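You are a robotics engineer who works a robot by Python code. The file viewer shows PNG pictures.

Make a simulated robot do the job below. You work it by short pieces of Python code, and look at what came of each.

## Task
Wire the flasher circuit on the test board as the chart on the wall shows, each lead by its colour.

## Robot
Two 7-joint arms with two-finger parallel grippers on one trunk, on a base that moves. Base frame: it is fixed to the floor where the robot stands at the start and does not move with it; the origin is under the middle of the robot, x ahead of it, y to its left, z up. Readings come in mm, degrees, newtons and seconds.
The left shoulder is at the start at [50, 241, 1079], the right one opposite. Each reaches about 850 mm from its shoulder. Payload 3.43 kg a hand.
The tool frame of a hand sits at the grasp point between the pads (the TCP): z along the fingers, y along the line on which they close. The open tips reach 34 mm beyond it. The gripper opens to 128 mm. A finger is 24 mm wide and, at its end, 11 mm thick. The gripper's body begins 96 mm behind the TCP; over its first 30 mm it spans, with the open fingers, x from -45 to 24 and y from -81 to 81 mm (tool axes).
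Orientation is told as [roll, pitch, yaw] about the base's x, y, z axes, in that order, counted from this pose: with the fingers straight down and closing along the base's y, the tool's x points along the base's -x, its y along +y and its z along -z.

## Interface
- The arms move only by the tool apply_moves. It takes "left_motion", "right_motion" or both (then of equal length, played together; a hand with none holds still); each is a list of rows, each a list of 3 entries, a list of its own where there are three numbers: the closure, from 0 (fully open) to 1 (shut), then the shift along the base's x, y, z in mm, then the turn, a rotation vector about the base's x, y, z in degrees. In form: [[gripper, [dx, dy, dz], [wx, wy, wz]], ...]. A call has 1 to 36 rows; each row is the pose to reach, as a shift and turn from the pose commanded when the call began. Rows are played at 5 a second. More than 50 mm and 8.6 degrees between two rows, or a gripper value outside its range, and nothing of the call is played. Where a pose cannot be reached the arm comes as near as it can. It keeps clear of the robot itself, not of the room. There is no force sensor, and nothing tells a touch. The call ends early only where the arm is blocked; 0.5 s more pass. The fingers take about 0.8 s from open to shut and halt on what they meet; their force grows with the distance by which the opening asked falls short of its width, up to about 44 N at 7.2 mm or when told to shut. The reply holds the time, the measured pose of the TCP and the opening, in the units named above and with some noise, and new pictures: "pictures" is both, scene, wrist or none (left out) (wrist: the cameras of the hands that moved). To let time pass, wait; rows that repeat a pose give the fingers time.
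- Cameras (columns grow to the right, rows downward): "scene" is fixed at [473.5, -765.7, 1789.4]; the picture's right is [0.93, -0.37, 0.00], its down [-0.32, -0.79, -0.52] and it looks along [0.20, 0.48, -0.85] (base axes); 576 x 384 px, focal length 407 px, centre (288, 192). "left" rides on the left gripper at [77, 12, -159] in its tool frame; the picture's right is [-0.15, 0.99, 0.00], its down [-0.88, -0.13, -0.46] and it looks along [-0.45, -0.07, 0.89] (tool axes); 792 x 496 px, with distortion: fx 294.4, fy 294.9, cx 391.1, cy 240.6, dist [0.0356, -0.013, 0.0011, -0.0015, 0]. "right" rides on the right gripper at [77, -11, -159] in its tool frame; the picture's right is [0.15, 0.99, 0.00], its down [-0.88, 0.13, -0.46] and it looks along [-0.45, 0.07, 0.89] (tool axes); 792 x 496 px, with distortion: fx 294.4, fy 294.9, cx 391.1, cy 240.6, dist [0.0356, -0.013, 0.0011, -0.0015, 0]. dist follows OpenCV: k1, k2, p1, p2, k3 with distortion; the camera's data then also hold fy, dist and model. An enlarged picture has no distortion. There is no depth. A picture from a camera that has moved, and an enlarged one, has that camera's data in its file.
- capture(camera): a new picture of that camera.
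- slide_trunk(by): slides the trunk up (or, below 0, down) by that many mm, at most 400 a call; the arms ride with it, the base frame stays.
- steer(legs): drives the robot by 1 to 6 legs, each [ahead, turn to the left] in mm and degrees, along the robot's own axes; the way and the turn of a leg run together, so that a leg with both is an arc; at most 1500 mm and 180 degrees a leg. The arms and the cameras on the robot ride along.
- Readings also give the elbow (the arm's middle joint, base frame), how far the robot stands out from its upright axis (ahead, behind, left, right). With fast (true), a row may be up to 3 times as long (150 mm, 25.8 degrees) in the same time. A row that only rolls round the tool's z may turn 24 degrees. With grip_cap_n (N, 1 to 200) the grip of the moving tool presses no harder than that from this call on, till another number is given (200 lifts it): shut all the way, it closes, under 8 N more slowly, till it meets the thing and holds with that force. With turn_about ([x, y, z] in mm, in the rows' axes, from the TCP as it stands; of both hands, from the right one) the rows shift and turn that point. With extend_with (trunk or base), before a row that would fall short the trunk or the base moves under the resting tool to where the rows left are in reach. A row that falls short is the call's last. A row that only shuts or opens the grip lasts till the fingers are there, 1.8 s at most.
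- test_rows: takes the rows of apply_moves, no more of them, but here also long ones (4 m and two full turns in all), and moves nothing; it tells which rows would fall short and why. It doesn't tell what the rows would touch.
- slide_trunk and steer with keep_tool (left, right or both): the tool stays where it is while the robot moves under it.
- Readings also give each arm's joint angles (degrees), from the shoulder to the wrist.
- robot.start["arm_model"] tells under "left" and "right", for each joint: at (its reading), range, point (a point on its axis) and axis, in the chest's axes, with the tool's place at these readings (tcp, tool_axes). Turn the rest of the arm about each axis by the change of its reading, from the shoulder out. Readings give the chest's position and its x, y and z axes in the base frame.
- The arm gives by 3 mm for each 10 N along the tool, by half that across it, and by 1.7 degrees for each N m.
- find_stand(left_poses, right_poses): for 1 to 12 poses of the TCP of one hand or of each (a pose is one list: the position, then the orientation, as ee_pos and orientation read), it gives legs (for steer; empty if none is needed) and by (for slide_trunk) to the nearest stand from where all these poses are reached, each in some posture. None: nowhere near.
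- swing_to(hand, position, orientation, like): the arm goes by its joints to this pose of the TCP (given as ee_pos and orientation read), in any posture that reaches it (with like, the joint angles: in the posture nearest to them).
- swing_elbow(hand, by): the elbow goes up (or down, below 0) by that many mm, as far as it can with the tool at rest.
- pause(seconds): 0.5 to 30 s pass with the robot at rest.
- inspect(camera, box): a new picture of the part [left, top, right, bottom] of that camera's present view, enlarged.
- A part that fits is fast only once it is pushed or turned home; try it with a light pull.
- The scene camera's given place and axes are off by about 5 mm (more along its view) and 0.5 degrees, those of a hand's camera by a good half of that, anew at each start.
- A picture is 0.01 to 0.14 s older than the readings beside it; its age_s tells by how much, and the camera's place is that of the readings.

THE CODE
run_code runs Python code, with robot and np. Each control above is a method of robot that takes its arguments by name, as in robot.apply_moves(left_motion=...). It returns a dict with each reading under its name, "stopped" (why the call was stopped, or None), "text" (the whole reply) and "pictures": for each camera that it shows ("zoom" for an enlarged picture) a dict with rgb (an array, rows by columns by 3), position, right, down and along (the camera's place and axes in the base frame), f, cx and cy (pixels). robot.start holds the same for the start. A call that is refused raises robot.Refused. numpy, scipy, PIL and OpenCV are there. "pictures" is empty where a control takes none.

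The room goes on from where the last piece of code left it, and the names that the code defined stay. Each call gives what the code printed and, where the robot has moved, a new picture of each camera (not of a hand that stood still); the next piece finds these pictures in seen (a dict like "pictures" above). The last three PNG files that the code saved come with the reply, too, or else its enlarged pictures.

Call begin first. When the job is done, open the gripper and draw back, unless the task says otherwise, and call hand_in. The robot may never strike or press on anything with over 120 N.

Request:
begin()

```text
The code runs in /workdir/runs/start0.
time_s: 0.0
left_ee_pos: [303.7, -32.3, 1135.2]
left_orientation: [0.1, 0.0, 0.1]
left_opening: 127.8
left_joint angles: [122.0, 3.8, -68.9, 85.9, -57.2, 112.0, -85.1]
left_elbow: [310.3, 243.1, 1249.1]
right_ee_pos: [345.4, -374.3, 1080.2]
right_orientation: [0.1, 0.0, -0.1]
right_opening: 128.0
right_joint angles: [-6.2, 119.9, 31.8, 105.7, -54.0, 102.4, -150.0]
right_elbow: [85.5, -504.5, 1238.6]
trunk travel left (down, up): [-250.0, 151.0]
robot x, y, heading: [-0.9, 1.0, -0.0]
stands out: [391.0, 280.0, 304.0, 578.0]
chest position: [1.4, -0.4, 1078.4]
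chest axes: [[1.0, 0.0, 0.0], [0.0, 1.0, 0.0], [0.0, 0.0, 1.0]]
at 0 s; pictures: scene, right, left
```

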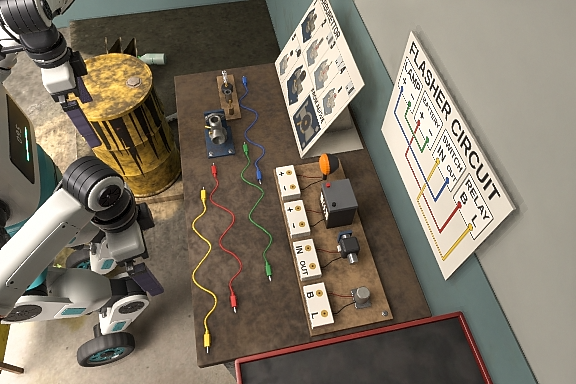

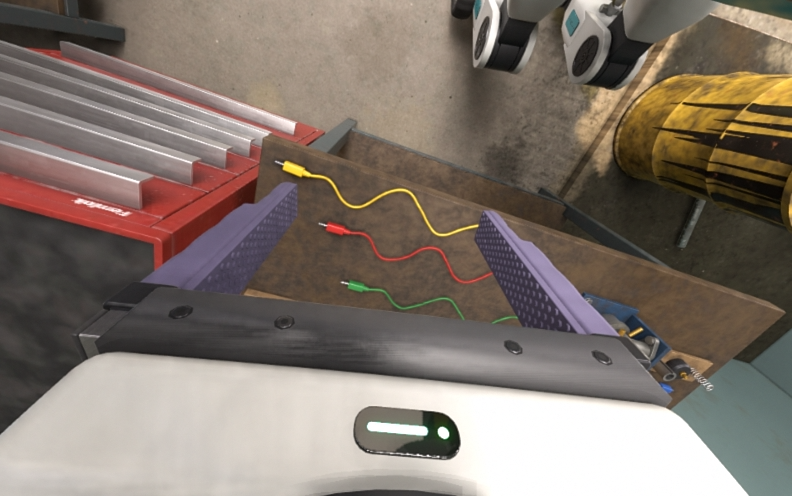

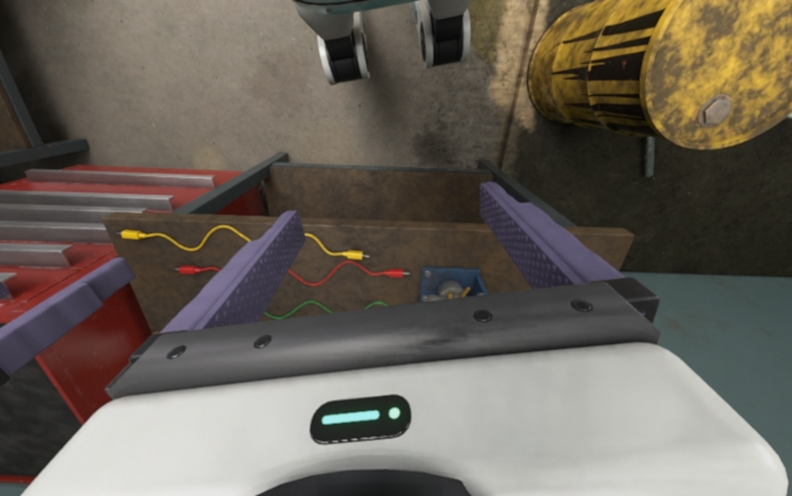

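```python
from PIL import Image
import cv2
print(robot.start.keys())
print(robot.start['arm_model'])
def save(p,name,scale=1):
    im=Image.fromarray(p['rgb'])
    if scale!=1: im=im.resize((int(im.width*scale),int(im.height*scale)),Image.LANCZOS)
    im.save(name)
r=robot.inspect(camera='scene',box=[370,20,530,290]); z=r['pictures']['zoom']; print({k:v for k,v in z.items() if k!='rgb'}, z['rgb'].shape); save(z,'a.png',2)
r=robot.inspect(camera='scene',box=[260,140,410,345]); z=r['pictures']['zoom']; save(z,'b.png',2)
r=robot.inspect(camera='scene',box=[260,0,380,170]); z=r['pictures']['zoom']; save(z,'c.png',2)
```

```text
dict_keys(['stopped', 'text', 'time_s', 'left_ee_pos', 'left_orientation', 'left_opening', 'left_joint angles', 'left_elbow', 'right_ee_pos', 'right_orientation', 'right_opening', 'right_joint angles', 'right_elbow', 'trunk travel left (down, up)', 'robot x, y, heading', 'stands out', 'chest position', 'chest axes', 'pictures', 'arm_model'])
{'left': {'at': [121.96, 3.77, -68.91, 85.94, -57.15, 111.98, -85.11], 'range': [[-66.0, 170.0], [-23.0, 147.0], [-147.0, 147.0], [2.0, 144.0], [-164.0, 164.0], [-115.0, 115.0], [-172.0, 172.0]], 'point': [[50.0, 176.7, 0.0], [50.0, 241.1, 0.0], [128.7, 247.3, 49.1], [309.7, 242.9, 170.5], [319.3, 156.8, 216.5], [303.3, -31.7, 292.9], [303.3, -31.7, 237.9]], 'axis': [[0.0, -1.0, 0.0], [-0.5293, 0.0, 0.8484], [-0.8466, -0.0657, -0.5282], [0.514, -0.3591, -0.7791], [0.0781, 0.924, -0.3743], [0.9964, -0.0842, 0.0], [0.0001, 0.0001, 1.0]], 'slides': [False, False, False, False, False, False, False], 'tcp': [303.3, -31.7, 56.9], 'tool_axes': [[-1.0, -0.0009, 0.0001], [-0.0009, 1.0, -0.0001], [-0.0001, -0.0001, -1.0]]}, 'right': {'at': [-6.22, 119.85, 31.79, 105.71, -53.99, 102.37, -149.99], 'range': [[-66.0, 170.0], [-23.0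, 147.0], [-147.0, 147.0], [2.0, 144.0], [-164.0, 164.0], [-115.0, 115.0], [-172.0, 172.0]], 'point': [[50.0, -176.8, 0.0], [50.0, -241.2, 0.0], [55.0, -321.8, 46.0], [84.6, -504.8, 160.6], [171.8, -473.3, 192.7], [344.4, -373.9, 236.5], [344.5, -373.9, 181.5]], 'axis': [[0.0, -1.0, 0.0], [-0.9941, 0.0, 0.1084], [0.0539, -0.8673, 0.4949], [-0.4438, 0.4231, 0.79], [0.8465, 0.4872, 0.2146], [-0.4988, 0.8667, -0.0002], [0.0004, 0.0, -1.0]], 'slides': [False, False, False, False, False, False, False], 'tcp': [344.5, -373.9, 0.5], 'tool_axes': [[-1.0, 0.0015, -0.0004], [0.0015, 1.0, 0.0], [0.0004, 0.0, -1.0]]}}
{'position': array([ 473.5, -765.7, 1789.4]), 'right': array([ 0.9271, -0.3747,  0.    ]), 'down': array([-0.3196, -0.7907, -0.5222]), 'along': array([ 0.1957,  0.4841, -0.8528]), 'f': 579.1, 'cx': 166.4, 'cy': 244.6, 'age_s': 0.042} (384, 576, 3)
at 0 s; pictures: a.png, b.png, c.png
```

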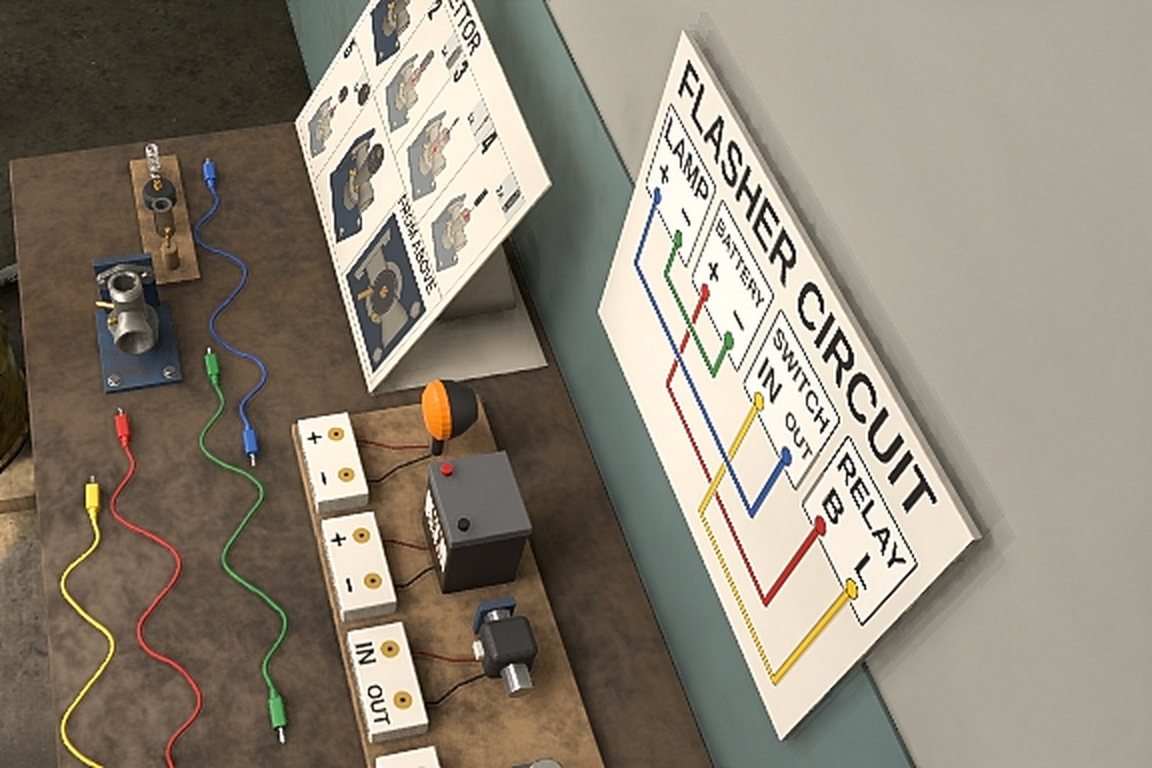

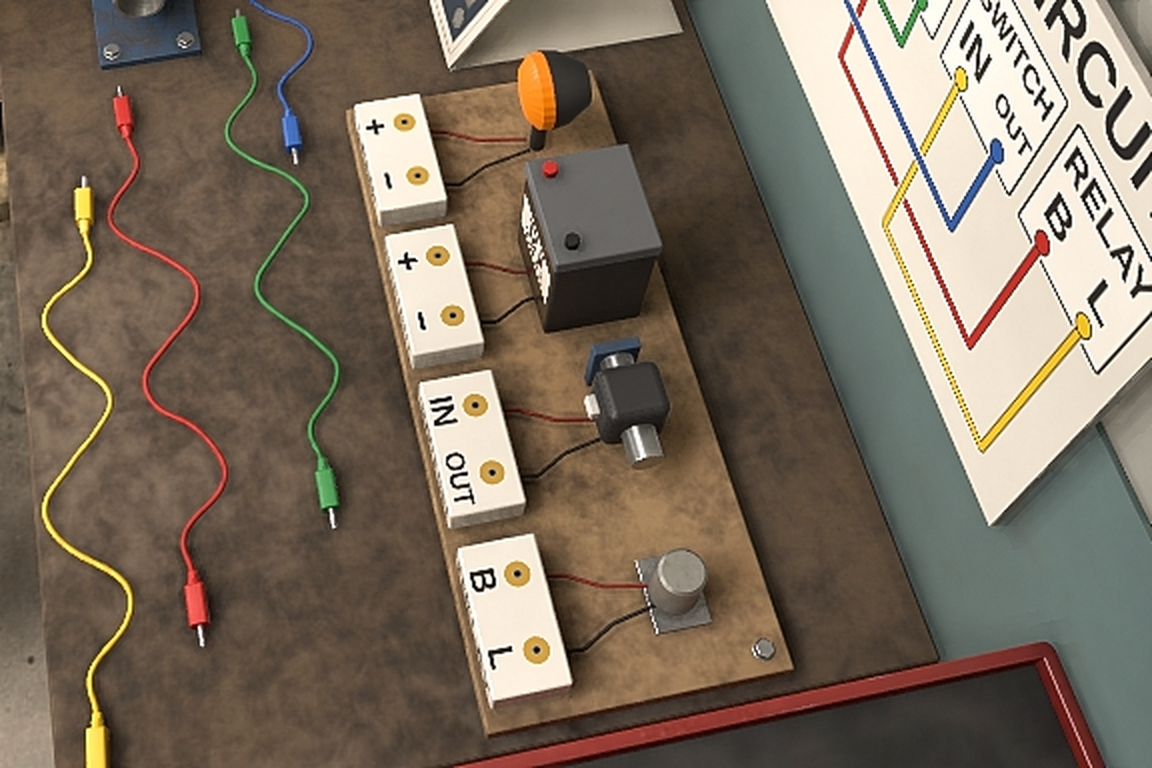

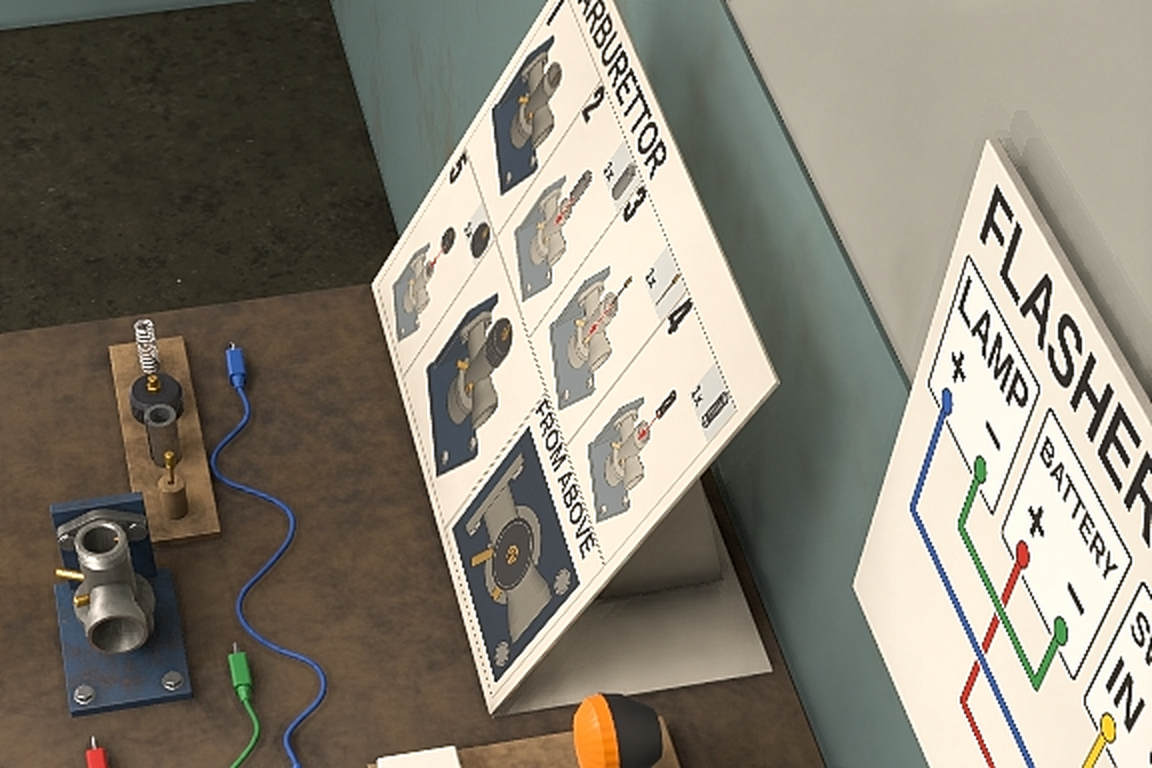

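```python
from scipy.spatial.transform import Rotation as Rot
np.set_printoptions(precision=1,suppress=True)
S=robot.start['pictures']
for k in S: print(k,{a:b for a,b in S[k].items() if a!='rgb'})
def ray(p,u,v):
    if 'dist' in p and p['dist'] is not None:
        K=np.array([[p['f'],0,p['cx']],[0,p.get('fy',p['f']),p['cy']],[0,0,1.]])
        x,y=cv2.undistortPoints(np.array([[[u,v]]],float),K,np.array(p['dist'],float))[0,0]
    else:
        x=(u-p['cx'])/p['f']; y=(v-p['cy'])/p['f']
    d=np.array(p['along'])+x*np.array(p['right'])+y*np.array(p['down'])
    return np.array(p['position'],float),d/np.linalg.norm(d)
def onz(p,u,v,z):
    o,d=ray(p,u,v); return o+d*(z-o[2])/d[2]
def tri(obs):
    A=np.zeros((3,3));b=np.zeros(3);rs=[ray(*o) for o in obs]
    for o,d in rs:
        M=np.eye(3)-np.outer(d,d);A+=M;b+=M@o
    X=np.linalg.solve(A,b)
    return X,np.array([np.linalg.norm(np.cross(X-o,d)) for o,d in rs])
def proj(p,X):
    d=np.array(X,float)-p['position']
    c=np.array([d@p['right'],d@p['down'],d@p['along']])
    if 'dist' in p and p['dist'] is not None:
        K=np.array([[p['f'],0,p['cx']],[0,p.get('fy',p['f']),p['cy']],[0,0,1.]])
        return cv2.projectPoints(c[None],np.zeros(3),np.zeros(3),K,np.array(p['dist'],float))[0].ravel()
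    return np.array([p['cx']+p['f']*c[0]/c[2],p['cy']+p['f']*c[1]/c[2]])
print(tri([(S['scene'],207,340),(S['right'],293,168),(S['left'],131,235)]))
print(tri([(S['scene'],234,300),(S['right'],337,229),(S['left'],188,270)]))
print(tri([(S['scene'],203,195),(S['left'],354,255)]))
r=robot.inspect(camera='scene',box=[370,80,500,190]); z=r['pictures']['zoom']; save(z,'a.png',2)
r=robot.inspect(camera='scene',box=[400,170,520,280]); z=r['pictures']['zoom']; save(z,'b.png',2)
r=robot.inspect(camera='right',box=[260,150,392,300]); z=r['pictures']['zoom']; save(z,'c.png',1.5)
```

```text
scene {'position': array([ 473.5, -765.7, 1789.4]), 'right': array([ 0.9, -0.4,  0. ]), 'down': array([-0.3, -0.8, -0.5]), 'along': array([ 0.2,  0.5, -0.9]), 'f': 407.1, 'cx': 288.0, 'cy': 192.0, 'age_s': 0.042}
right {'position': array([ 267.8, -385.2, 1237. ]), 'right': array([-0.1,  1. , -0. ]), 'down': array([0.9, 0.1, 0.5]), 'along': array([ 0.5,  0.1, -0.9]), 'f': 294.4, 'cx': 391.1, 'cy': 240.6, 'fy': 294.9, 'dist': array([ 0., -0.,  0., -0.,  0.]), 'model': 'radial', 'age_s': 0.042}
left {'position': array([ 226. ,  -20.1, 1295.4]), 'right': array([0.1, 1. , 0. ]), 'down': array([ 0.9, -0.1,  0.5]), 'along': array([ 0.5, -0.1, -0.9]), 'f': 294.4, 'cx': 391.1, 'cy': 240.6, 'fy': 294.9, 'dist': array([ 0., -0.,  0., -0.,  0.]), 'model': 'radial', 'age_s': 0.049}
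(array([ 383.7, -509.5,  818.1]), array([8.8, 3. , 5.8]))
(array([ 468.3, -443.6,  819.4]), array([8.2, 4.2, 4.1]))
(array([ 479.1, -131.1,  820.6]), array([7.3, 7.3]))
at 0 s; pictures: a.png, b.png, c.png
```

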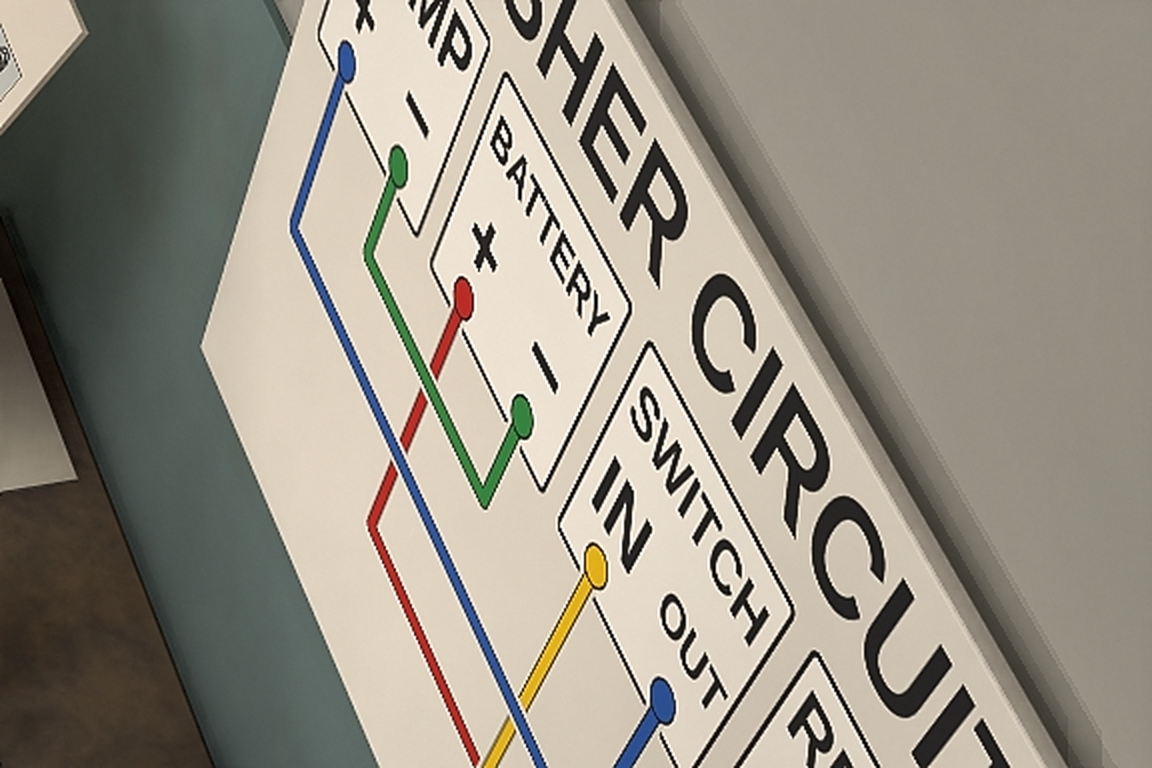

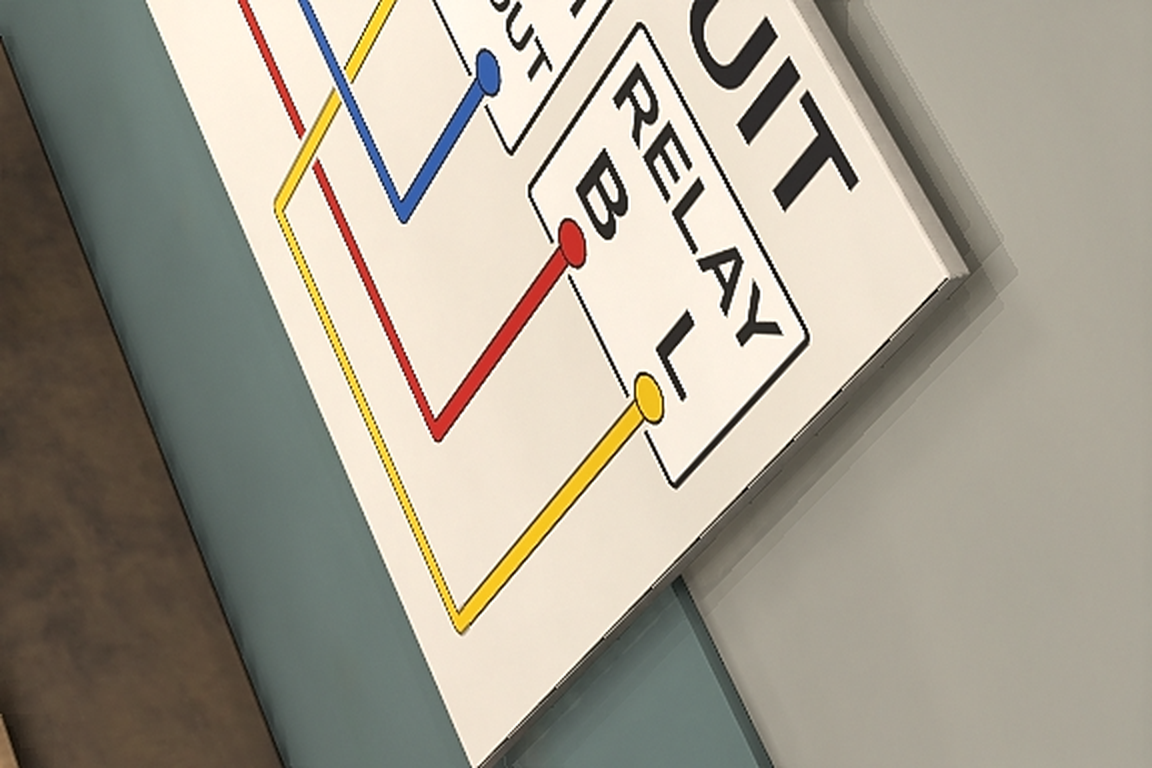

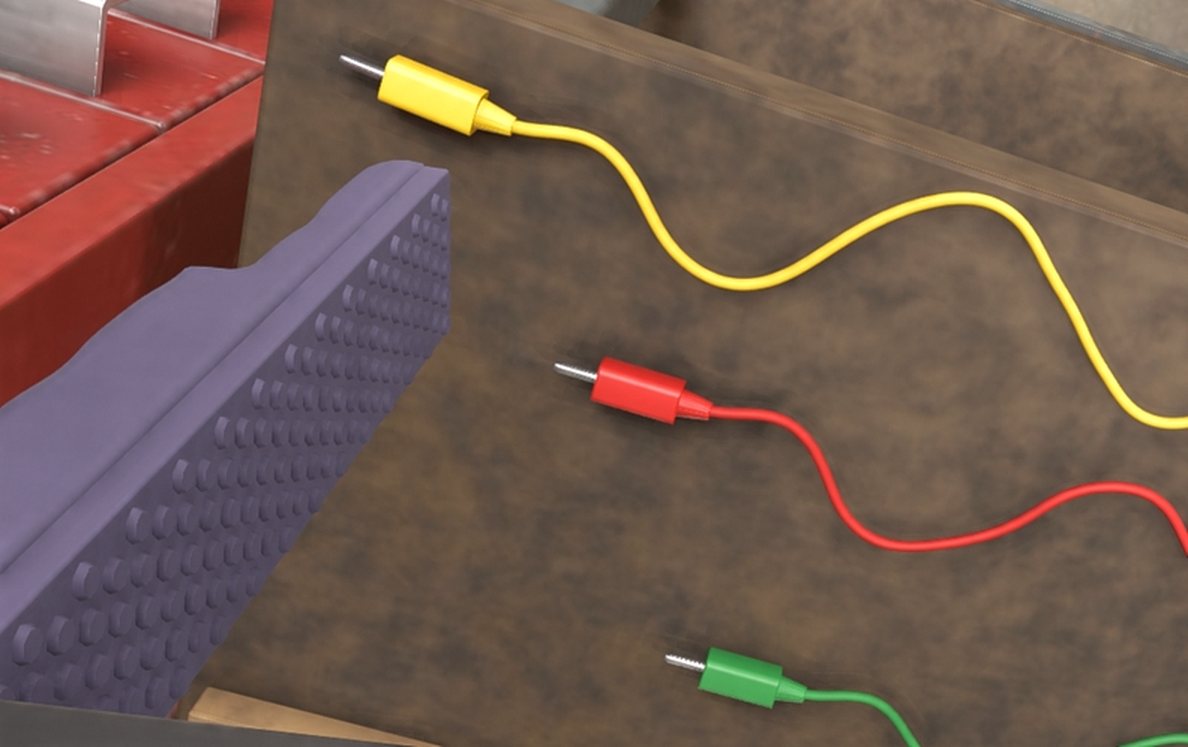

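```python
sc=S['scene']
pts=dict(yR=(207,340),yL=(203,195),rR=(234,300),rL=(214,171),gR=(268,268),gL=(246,149),bR=(259,176),bL=(244,81),c1=(198,366),c2=(174,76),c3=(432,315),carb=(217,135),tray1=(218,74),tray2=(241,117),chart1=(303,159),chart2=(276,66))
for k,v in pts.items(): print(k,onz(sc,*v,818))
zb=robot.inspect(camera='scene',box=[260,140,410,345])['pictures']['zoom']
for k,v in dict(Lp=(404,122),Lm=(417,176),Bp=(437,256),Bm=(452,316),IN=(475,405),OUT=(491,472),B=(517,574),L=(536,650)).items(): print(k,onz(zb,v[0]/2,v[1]/2,855))
print(onz(zb,580/2,200/2,900),onz(zb,550/2,90/2,910))
```

```text
yR [ 375.7 -513.   818. ]
yL [ 473.2 -134.6  818. ]
rR [ 461.7 -448.2  818. ]
rL [524.9 -68.2 818. ]
gR [ 566.  -402.9  818. ]
gL [636.5 -27.4 818. ]
bR [ 639.5 -133.3  818. ]
bL [723.2 246.4 818. ]
c1 [ 341.8 -559.   818. ]
c2 [511.  357.9 818. ]
c3 [ 884.  -657.4  818. ]
carb [571.6  56.8 818. ]
tray1 [652.  311.3 818. ]
tray2 [662.9  98.4 818. ]
chart1 [ 780.1 -125.2  818. ]
chart2 [849.2 274.1 818. ]
Lp [ 714.3 -177.8  855. ]
Lm [ 705.3 -225.1  855. ]
Bp [ 693.1 -291.6  855. ]
Bm [ 684.5 -338.9  855. ]
IN [ 672.8 -405.3  855. ]
OUT [ 663.7 -452.1  855. ]
B [ 651.7 -519.6  855. ]
L [ 643.  -566.8  855. ]
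[ 789.9 -310.7  900. ] [ 805.9 -225.8  910. ]
at 0 s; pictures: 008_zoom.png
```

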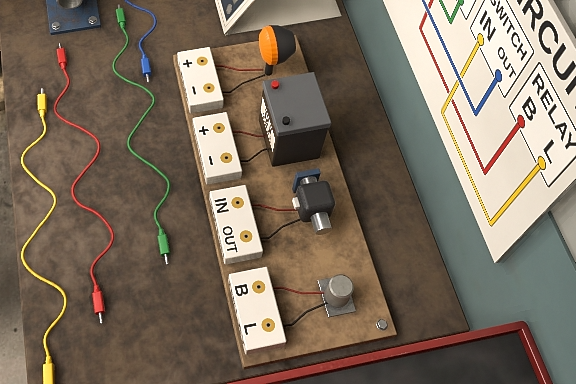

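```python
np.set_printoptions(precision=2,suppress=True)
R0=np.diag([-1.,1,-1])
def o2R(o): return Rot.from_euler('xyz',o,degrees=True).as_matrix()@R0
def R2o(R): return Rot.from_matrix(R@R0.T).as_euler('xyz',degrees=True)
last=robot.start
cmd={h:[np.array(last[h+'_ee_pos'],float),o2R(last[h+'_orientation']),0.0] for h in('left','right')}
def meas(h,r=None):
    r=r or last
    return np.array(r[h+'_ee_pos'],float),o2R(r[h+'_orientation'])
def mkrows(h,wps,step=40,ang=7.5):
    p0,Ra,g0=cmd[h]; rows=[]; p,R,g=p0,Ra,g0
    for (p1,R1,g1) in wps:
        p1=p if p1 is None else np.array(p1,float); R1=R if R1 is None else R1; g1=g if g1 is None else g1
        rv=Rot.from_matrix(R1@R.T).as_rotvec()
        n=max(1,int(np.ceil(np.linalg.norm(p1-p)/step)),int(np.ceil(np.degrees(np.linalg.norm(rv))/ang)))
        for i in range(1,n+1):
            t=i/n; rows.append((p+(p1-p)*t,Rot.from_rotvec(rv*t).as_matrix()@R,g1))
        p,R,g=p1,R1,g1
    return rows
def rel(h,rows):
    p0,Ra,_=cmd[h]
    return [[float(g),[float(x) for x in p-p0],[float(x) for x in Rot.from_matrix(R@Ra.T).as_rotvec(degrees=True)]] for p,R,g in rows]
def status(h):
    p,R=meas(h); print(h,'t',last['time_s'],'pos',p,'ori',last[h+'_orientation'],'err',p-cmd[h][0],'angerr',Rot.from_matrix(R@cmd[h][1].T).as_rotvec(degrees=True),'open',last[h+'_opening'],'\n   q',last[h+'_joint angles'],'elbow',last[h+'_elbow'],'chest',last['chest position'])
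def path(h,wps,step=40,ang=7.5,quiet=False,**kw):
    global last
    rows=mkrows(h,wps,step,ang)
    while rows:
        ch,rows=rows[:36],rows[36:]
        last=robot.apply_moves(**{h+'_motion':rel(h,ch)},**kw)
        cmd[h]=list(ch[-1])
        if last['stopped']:
            print('STOPPED',last['stopped']); print(last['text'])
            p,R=meas(h); cmd[h]=[p,R,ch[-1][2]]
            status(h); return False
    if not quiet: status(h)
    return True
def move(h,p=None,R=None,g=None,**kw): return path(h,[(p,R,g)],**kw)
def test(h,wps):
    rows=[];p,R,g=cmd[h]
    for p1,R1,g1 in wps:
        p=p if p1 is None else np.array(p1,float);R=R if R1 is None else R1;g=g if g1 is None else g1
        rows.append((p,R,g))
    print(robot.test_rows(**{h+'_motion':rel(h,rows)})['text'])
def cap(c):
    r=robot.capture(camera=c); return r
test('right',[([590,-370,1000],o2R([0,0,-10]),0)])
move('right',[590,-370,1000],o2R([0,0,-10]),0)
r=cap('right'); print(r.keys()); print(r['text'])
```

```text
every row is in reach
right t 2.0 pos [ 589.5 -370.5  996.7] ori [-0.2, 0.3, -9.9] err [-0.5 -0.5 -3.3] angerr [-0.15  0.33  0.1 ] open 128.0 
   q [-62.8, 146.9, 60.1, 46.4, -64.4, 96.0, -161.5] elbow [294.8, -394.5, 1197.6] chest [-1.4, 0.5, 1080.7]
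dict_keys(['stopped', 'text', 'taken', 'pictures'])
taken
at 2 s; pictures: scene, right
```

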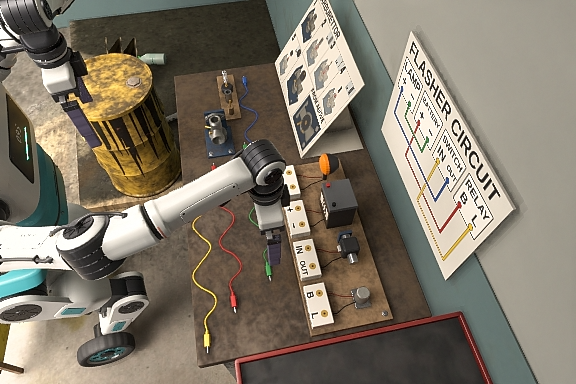

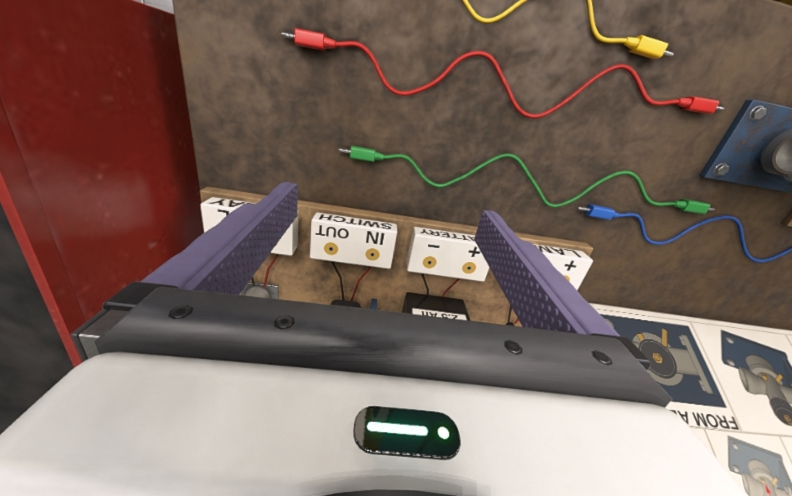

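```python
from scipy.optimize import least_squares
AM=robot.start['arm_model']
def fk(h,q,chest=None,allp=False):
    m=AM[h]; chest=np.array(last['chest position'] if chest is None else chest,float)
    R=np.eye(3);t=np.zeros(3);P=[]
    for i in range(7):
        pt=np.array(m['point'][i]);ax=np.array(m['axis'][i]);ax=ax/np.linalg.norm(ax)
        P.append(R@pt+t+chest)
        Ri=Rot.from_rotvec(ax*np.radians(q[i]-m['at'][i])).as_matrix()
        t=t+R@(pt-Ri@pt);R=R@Ri
    p=R@np.array(m['tcp'])+t+chest; Rt=R@np.array(m['tool_axes']).T
    return (p,Rt,np.array(P)) if allp else (p,Rt)
print(fk('right',last['right_joint angles']),meas('right'))
def ik(h,p,R,q0,w=0.02,chest=None):
    rg=np.array(AM[h]['range']);mid=rg.mean(1);half=(rg[:,1]-rg[:,0])/2
    def f(q):
        pp,RR=fk(h,q,chest)
        return np.r_[pp-p,3*Rot.from_matrix(RR@R.T).as_rotvec(degrees=True),w*50*((q-mid)/half)**3]
    s=least_squares(f,np.clip(q0,rg[:,0]+1,rg[:,1]-1),bounds=(rg[:,0],rg[:,1]),max_nfev=60)
    return s.x,np.linalg.norm(s.fun[:6]),np.min(np.minimum(s.x-rg[:,0],rg[:,1]-s.x))
def toolR(z,x):
    z=np.array(z,float);z/=np.linalg.norm(z);x=np.array(x,float);x-=z*(x@z);x/=np.linalg.norm(x)
    return np.c_[x,np.cross(z,x),z]
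Z=np.array([0,0,1.])
def hd(a): return np.array([np.cos(np.radians(a)),np.sin(np.radians(a)),0])
def Rpick(az,t=45):  # az: heading of the pin; t: tilt from vertical
    s,c=np.sin(np.radians(t)),np.cos(np.radians(t)); return toolR(s*hd(az)-c*Z,c*hd(az)+s*Z)
def Rins(az,t=45):   # az: heading of the fingers; t: pick tilt
    s,c=np.sin(np.radians(t)),np.cos(np.radians(t)); return toolR(c*hd(az)-s*Z,-s*hd(az)-c*Z)
rng=np.random.default_rng(0)
def sols(h,p,R,n=8):
    rg=np.array(AM[h]['range']);out=[]
    for i in range(n):
        q,e,m=ik(h,np.array(p,float),R,rg[:,0]+rng.random(7)*(rg[:,1]-rg[:,0]))
        if e<2 and not any(np.abs(q-o[0]).max()<10 for o in out): out.append((q,m,fk(h,q,allp=True)[2][3]))
    return out
for name,p,R in [('ins',[670,-340,900],Rins(-10)),('gR',[570,-385,840],Rpick(-100)),('gL',[632,-45,840],Rpick(80))]:
    print(name,R2o(R))
    for s in sols('right',p,R): print('  ',s[0].round(),round(s[1]),s[2].round())
print(tri([(sc,236,362),(S['right'],157,238)]))
print(tri([(sc,236,362),(seen['right'],78,362)]))
```

```text
(array([ 588.48, -369.76,  997.44]), array([[-0.99,  0.17, -0.  ],
       [ 0.17,  0.99, -0.01],
       [ 0.  , -0.01, -1.  ]])) (array([ 589.5, -370.5,  996.7]), array([[-0.99,  0.17, -0.01],
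       [ 0.17,  0.99, -0.  ],
       [ 0.01, -0.  , -1.  ]]))
ins [  0. -45. -10.]
   [ 91.  52. -94.  89.  54. -58.  59.] 53 [ 254. -474. 1084.]
   [122. -20. 142.  89. -71. -28. -77.] 3 [ 308. -146. 1222.]
   [  76.   51.  -73.   89. -133.   66. -128.] 31 [ 253. -471. 1037.]
   [  87.   52.  -88.   89. -128.   60. -123.] 36 [ 253. -474. 1071.]
gR [ 0. 45. 80.]
   [  56.  -10.   15.   57.  -67. -106. -102.] 9 [ 312. -190.  924.]
   [  93.   24. -114.   57.   72. -103.  -49.] 12 [ 340. -348. 1090.]
   [  95.   23. -119.   57. -104.  101.  132.] 14 [ 341. -345. 1098.]
   [101. -23. 134.  57.   7.  64. 101.] 0 [ 337. -133. 1125.]
gL [   0.   45. -100.]
   [ 57.   5. -18.  55.  60. -89. 119.] 26 [ 318. -263.  928.]
   [  95.   21. -119.   55.  -24.   49.  -75.] 28 [ 344. -334. 1097.]
   [ 69.  20. -60.  55.  98. -69. 123.] 43 [ 330. -333.  985.]
   [ 67.  19. -53.  55. -88.  72. -57.] 42 [ 328. -325.  974.]
   [ 101.  -23.  136.   55.  100.   79. -114.] 0 [ 337. -133. 1124.]
   [ 79.  23. -83.  55. 119. -60. 119.] 45 [ 336. -346. 1029.]
(array([ 434.64, -606.37,  961.07]), array([5.62, 5.62]))
(array([ 524.33, -565.08, 1058.04]), array([108.87, 108.87]))
at 2 s; pictures: none, as the robot has not moved
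```

```python
test('left',[([330,180,1180],None,0)])
move('left',[330,180,1180],None,0)
move('right',[480,-330,1150],None,0)
def swing(h,p,R,like=None):
    global last
    kw={} if like is None else dict(like=[float(x) for x in like])
    last=robot.swing_to(hand=h,position=[float(x) for x in p],orientation=[float(x) for x in R2o(R)],**kw)
    cmd[h]=[np.array(p,float),R,cmd[h][2]]
    if last['stopped']: print('STOPPED',last['text']); cmd[h][:2]=meas(h)
    status(h)
pt=np.array([560,-320,1130.]);Rt=Rins(-10,60)
q,e,m=ik('right',pt,Rt,[91,52,-94,89,54,-58,59]);print(q,e,m)
try: swing('right',pt,Rt,q)
except robot.Refused as e: print(e)
```

```text
every row is in reach
left t 3.7 pos [ 330.9  180.4 1181.7] ori [-0.3, 0.0, 0.0] err [0.9 0.4 1.7] angerr [-0.4 -0.  -0.1] open 127.8 
   q [144.3, 38.4, -95.4, 94.6, -43.1, 113.1, -115.8] elbow [202.7, 414.7, 1284.5] chest [-0.7, 0.1, 1079.7]
right t 5.2 pos [ 478.6 -330.2 1149.7] ori [-0.2, -0.1, -9.8] err [-1.4 -0.2 -0.3] angerr [-0.21 -0.06  0.2 ] open 128.0 
   q [-40.0, 141.0, 62.7, 65.8, -58.7, 111.5, -146.7] elbow [219.4, -422.8, 1267.0] chest [-0.7, 0.1, 1080.2]
[125.64  49.25 -94.18  86.12  89.88 -93.63  45.28] 0.003157455777691823 21.373716907995416
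right t 11.0 pos [ 559.9 -318.4 1131.2] ori [0.1, -30.2, -9.8] err [-0.1  1.6  1.2] angerr [ 0.05 -0.21  0.25] open 128.0 
   q [122.6, 49.4, -89.3, 86.3, 87.7, -95.8, 45.2] elbow [231.3, -462.8, 1196.1] chest [0.4, -0.9, 1078.3]
at 11 s; pictures: scene, right, left
```

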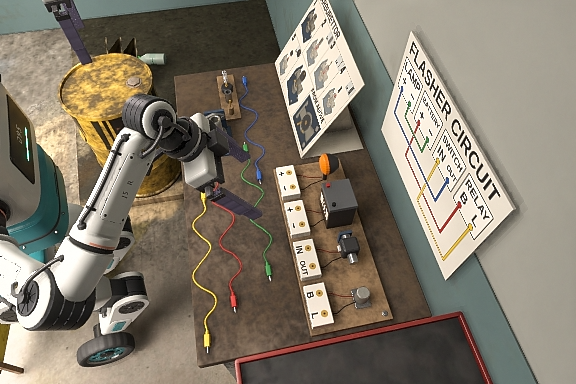

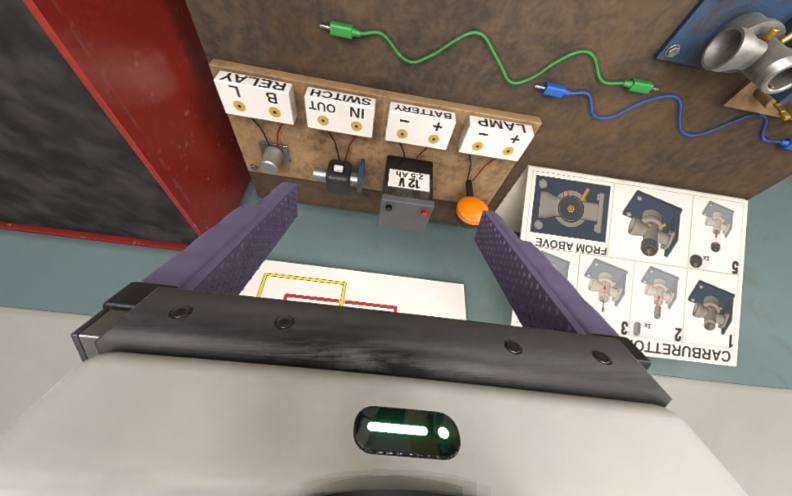

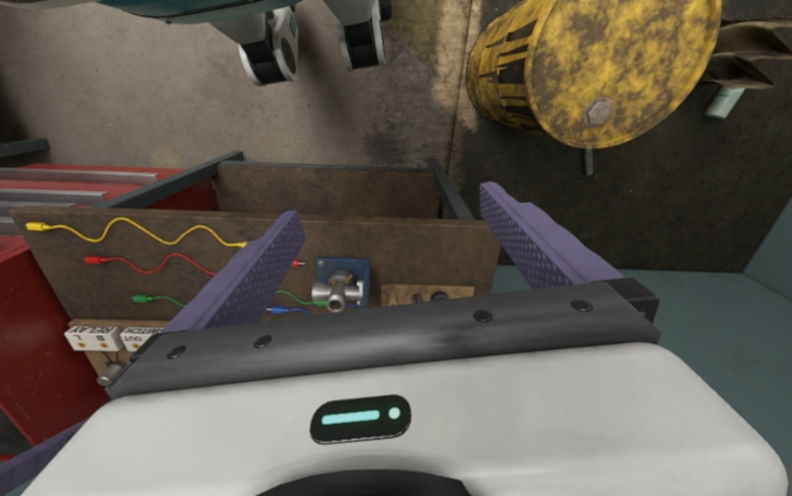

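```python
SK=dict(Lp=[714.3,-177.8,855],Lm=[705.3,-225.1,855],Bp=[693.1,-291.6,855],Bm=[684.5,-338.9,855],IN=[672.8,-405.3,855],OUT=[663.7,-452.1,855],B=[651.7,-519.6,855],L=[643,-566.8,855])
SK={k:np.array(v,float) for k,v in SK.items()}
def zoom(c,uv,half=40):
    W,H=(576,384) if c=='scene' else (792,496)
    hw=half*W/H
    u=min(max(uv[0],hw),W-hw);v=min(max(uv[1],half),H-half)
    return robot.inspect(camera=c,box=[int(round(u-hw)),int(round(v-half)),int(round(u+hw)),int(round(v+half))])['pictures']['zoom']
def pic(c): return robot.capture(camera=c)['pictures'][c]
move('right',[660,-370,1000],Rins(-10,65),0)
p=pic('right'); z=zoom('right',proj(p,SK['Bm']),42)
print({k:v for k,v in z.items() if k!='rgb'},{k:v for k,v in p.items() if k!='rgb'})
save(z,'a.png')
```

```text
right t 12.5 pos [ 662.2 -369.1  999.7] ori [0.2, -25.0, -9.8] err [ 2.2  0.9 -0.3] angerr [ 0.18 -0.03  0.28] open 128.0 
   q [106.0, 42.7, -92.7, 62.7, 84.5, -80.8, 29.8] elbow [284.3, -437.3, 1143.5] chest [0.2, -0.2, 1080.1]
{'position': array([ 525.1, -357.5, 1111.1]), 'right': array([ 0.04,  1.  , -0.06]), 'down': array([0.62, 0.03, 0.79]), 'along': array([ 0.79, -0.07, -0.62]), 'f': 1746.0, 'cx': 148.4, 'cy': 882.5, 'age_s': 0.024} {'position': array([ 525.1, -357.5, 1111.1]), 'right': array([ 0.04,  1.  , -0.06]), 'down': array([0.62, 0.03, 0.79]), 'along': array([ 0.79, -0.07, -0.62]), 'f': 294.4, 'cx': 391.1, 'cy': 240.6, 'fy': 294.9, 'dist': array([ 0.04, -0.01,  0.  , -0.  ,  0.  ]), 'model': 'radial', 'age_s': 0.024}
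at 12 s; pictures: scene, right, a.png
```

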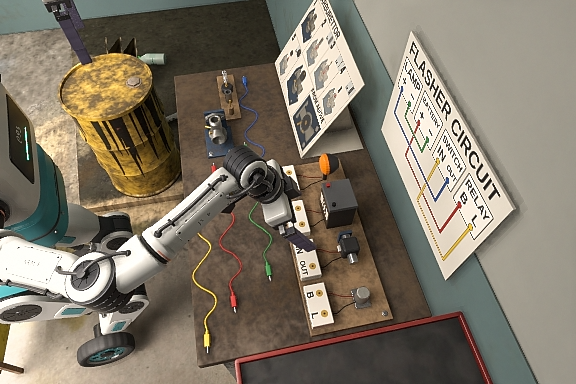

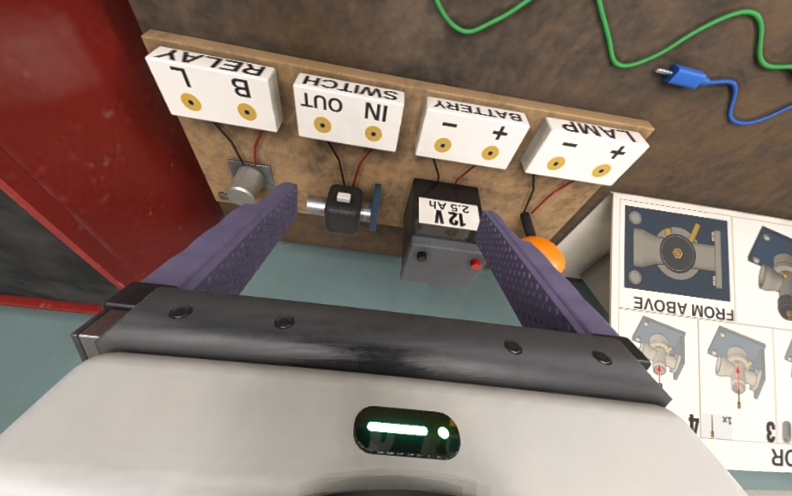

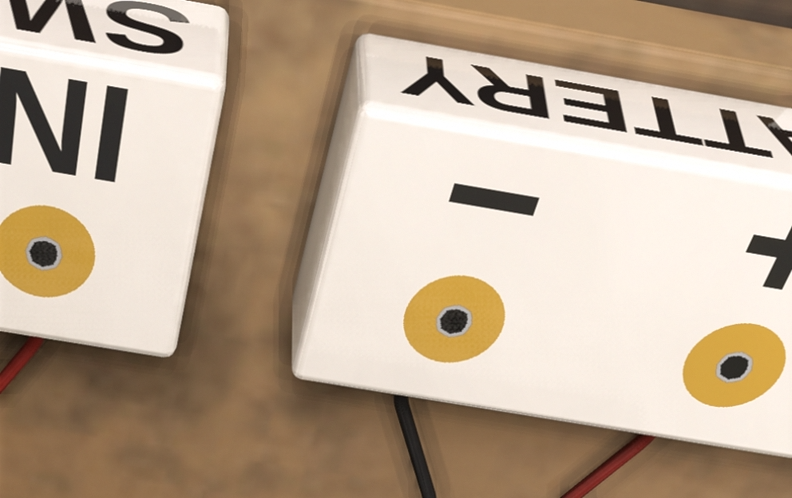

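```python
from scipy import ndimage as ndi
def ring(z,uv,maxd=120):
    hsv=cv2.cvtColor(z['rgb'],cv2.COLOR_RGB2HSV)
    m=(hsv[...,0]>14)&(hsv[...,0]<30)&(hsv[...,1]>110)&(hsv[...,2]>150)
    m=ndi.binary_opening(m,iterations=1)
    lab,n=ndi.label(m);best=None
    for i,sl in enumerate(ndi.find_objects(lab)):
        mm=lab==i+1
        if mm.sum()<200: continue
        f=ndi.binary_fill_holes(mm)
        if f.sum()-mm.sum()<0.03*f.sum(): continue
        c=max(cv2.findContours(f.astype(np.uint8),cv2.RETR_EXTERNAL,cv2.CHAIN_APPROX_NONE)[0],key=len)
        e=cv2.fitEllipse(c)
        if abs(np.pi*e[1][0]*e[1][1]/4/cv2.contourArea(c)-1)>0.03: continue
        d=np.hypot(e[0][0]-uv[0],e[0][1]-uv[1])
        if d<maxd and (best is None or d<best[0]): best=(d,np.array(e[0]),e[1])
    return best
def slim(z): return {k:v for k,v in z.items() if k!='rgb'}
OBS=[]
def survey(c,tag,half=42):
    p=pic(c);n=0
    W,H=(576,384) if c=='scene' else (792,496)
    for k,X in SK.items():
        uv=proj(p,X)
        if not(15<uv[0]<W-15 and 15<uv[1]<H-15): continue
        z=zoom(c,uv,half); b=ring(z,proj(z,X))
        if b: OBS.append(dict(c=c,tag=tag,k=k,cam=slim(z),uv=b[1],ax=b[2]));n+=1
    print(tag,n)
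survey('right',0)
for o in OBS: print(o['k'],o['uv'],o['cam']['position'],np.round(o['cam']['along']*1000),onz(o['cam'],*o['uv'],855))
survey('scene','s',32)
```

```text
0 8
Lp [434.7  311.41] [ 525.1 -357.5 1111.1] [ 786.  -66. -615.] [ 727.39 -165.41  855.  ]
Lm [441.75 315.94] [ 525.1 -357.5 1111.1] [ 786.  -66. -615.] [ 718.72 -212.98  855.  ]
Bp [448.35 317.36] [ 525.1 -357.5 1111.1] [ 786.  -66. -615.] [ 706.35 -280.46  855.  ]
Bm [453.67 318.53] [ 525.1 -357.5 1111.1] [ 786.  -66. -615.] [ 697.62 -328.21  855.  ]
IN [462.16 320.78] [ 525.1 -357.5 1111.1] [ 786.  -66. -615.] [ 685.22 -395.97  855.  ]
OUT [463.88 322.31] [ 525.1 -357.5 1111.1] [ 786.  -66. -615.] [ 676.44 -443.9   855.  ]
B [473.32 328.27] [ 525.1 -357.5 1111.1] [ 786.  -66. -615.] [ 663.96 -511.98  855.  ]
L [481.94 330.59] [ 525.1 -357.5 1111.1] [ 786.  -66. -615.] [ 655.2 -560.1  855. ]
s 8
at 12 s; pictures: 037_zoom.png, 038_zoom.png, 039_zoom.png
```

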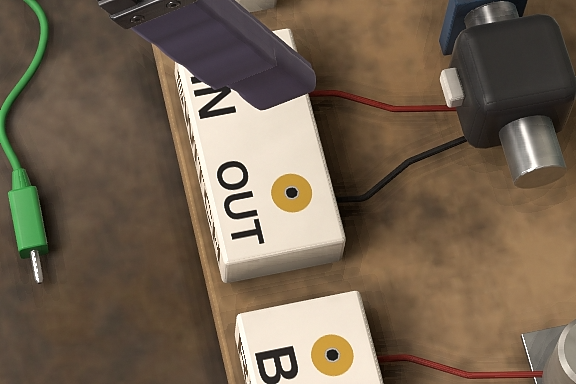

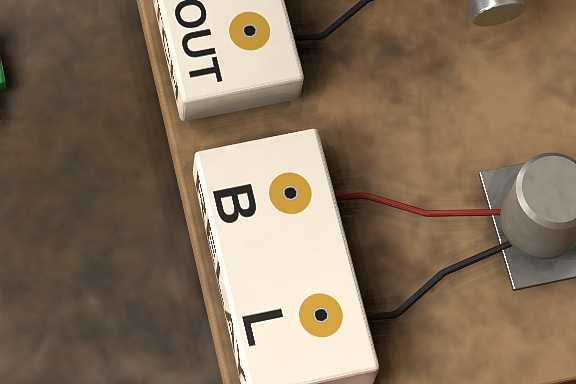

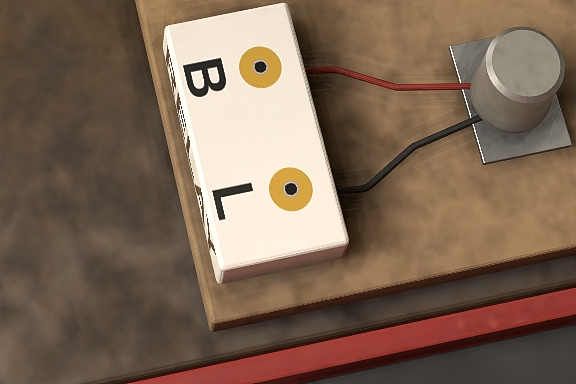

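```python
views=[([640,-300,950],Rins(-10,45)),([620,-430,950],Rins(-25,45)),([640,-250,960],Rins(15,50)),([690,-380,1000],Rins(-10,90)),([660,-440,1010],Rins(-55,75)),([680,-260,1010],Rins(35,75)),([600,-350,1040],Rins(-10,45))]
test('right',[(p,R,0) for p,R in views])
for i,(p,R) in enumerate(views):
    if not move('right',p,R,0): break
    last=robot.pause(seconds=0.6)
    survey('right',i+1)
save(pic('right'),'a.png')
```

```text
right hand would fall short: row 4, 5 (row 4: the arm is stretched; short by 40.0 mm and 13.0 degrees; another posture of the arm reaches the last pose; with extend_with the robot looks for a place from which the rows are in reach)
right t 13.5 pos [ 640.5 -299.3  948.8] ori [0.2, -45.2, -10.2] err [ 0.5  0.7 -1.2] angerr [ 0.1  -0.22 -0.06] open 128.0 
   q [101.0, 51.9, -98.6, 98.6, 56.6, -65.9, 65.4] elbow [253.3, -471.6, 1115.1] chest [-1.1, 0.1, 1081.1]
1 5
right t 15.3 pos [ 619.  -429.5  949.4] ori [0.4, -45.0, -25.1] err [-1.   0.5 -0.6] angerr [ 0.26 -0.12  0.18] open 128.0 
   q [102.1, 62.9, -99.1, 96.4, 55.7, -68.7, 65.6] elbow [206.4, -508.0, 1108.7] chest [-0.5, -0.5, 1077.2]
2 7
right t 17.6 pos [ 639.6 -250.7  958.4] ori [0.0, -40.0, 14.9] err [-0.4 -0.7 -1.6] angerr [-0.   0.  -0.1] open 128.0 
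   q [100.3, 51.5, -94.3, 92.8, 76.9, -58.1, 31.5] elbow [258.0, -470.2, 1119.3] chest [-0.5, -0.1, 1083.5]
3 3
right t 20.1 pos [ 676.9 -347.3  988.8] ori [1.5, -9.7, -4.2] err [-13.1  32.7 -11.2] angerr [ 0.29 -9.81  5.91] open 128.0 
   q [103.5, 15.1, -93.8, 9.7, 94.3, -93.0, -1.2] elbow [345.5, -301.8, 1153.6] chest [-0.4, -0.7, 1085.3]
4 7
right t 22.5 pos [ 646.4 -407.4  999.8] ori [0.2, -24.8, -49.0] err [-13.6  32.6 -10.2] angerr [-7.61 -6.18  6.05] open 128.0 
   q [111.3, 36.8, -105.0, 57.1, 82.5, -87.7, 66.8] elbow [294.3, -412.1, 1169.9] chest [0.0, -0.5, 1079.4]
5 6
right t 26.2 pos [ 667.3 -225.3 1001.3] ori [0.1, -24.9, 41.6] err [-12.7  34.7  -8.7] angerr [ 6.21 -7.72  6.62] open 128.0 
   q [102.8, 32.1, -88.4, 54.7, 102.0, -79.3, -18.2] elbow [316.0, -388.8, 1145.3] chest [-0.0, -0.0, 1083.4]
6 2
right t 28.8 pos [ 585.3 -315.5 1028.4] ori [-5.0, -54.7, -0.3] err [-14.7  34.5 -11.6] angerr [-4.09 -9.37  5.85] open 128.0 
   q [107.8, 65.1, -95.0, 115.9, 53.7, -68.6, 60.8] elbow [192.8, -513.1, 1125.4] chest [-0.9, 0.8, 1082.5]
7 7
at 29 s; pictures: scene, right, a.png
```

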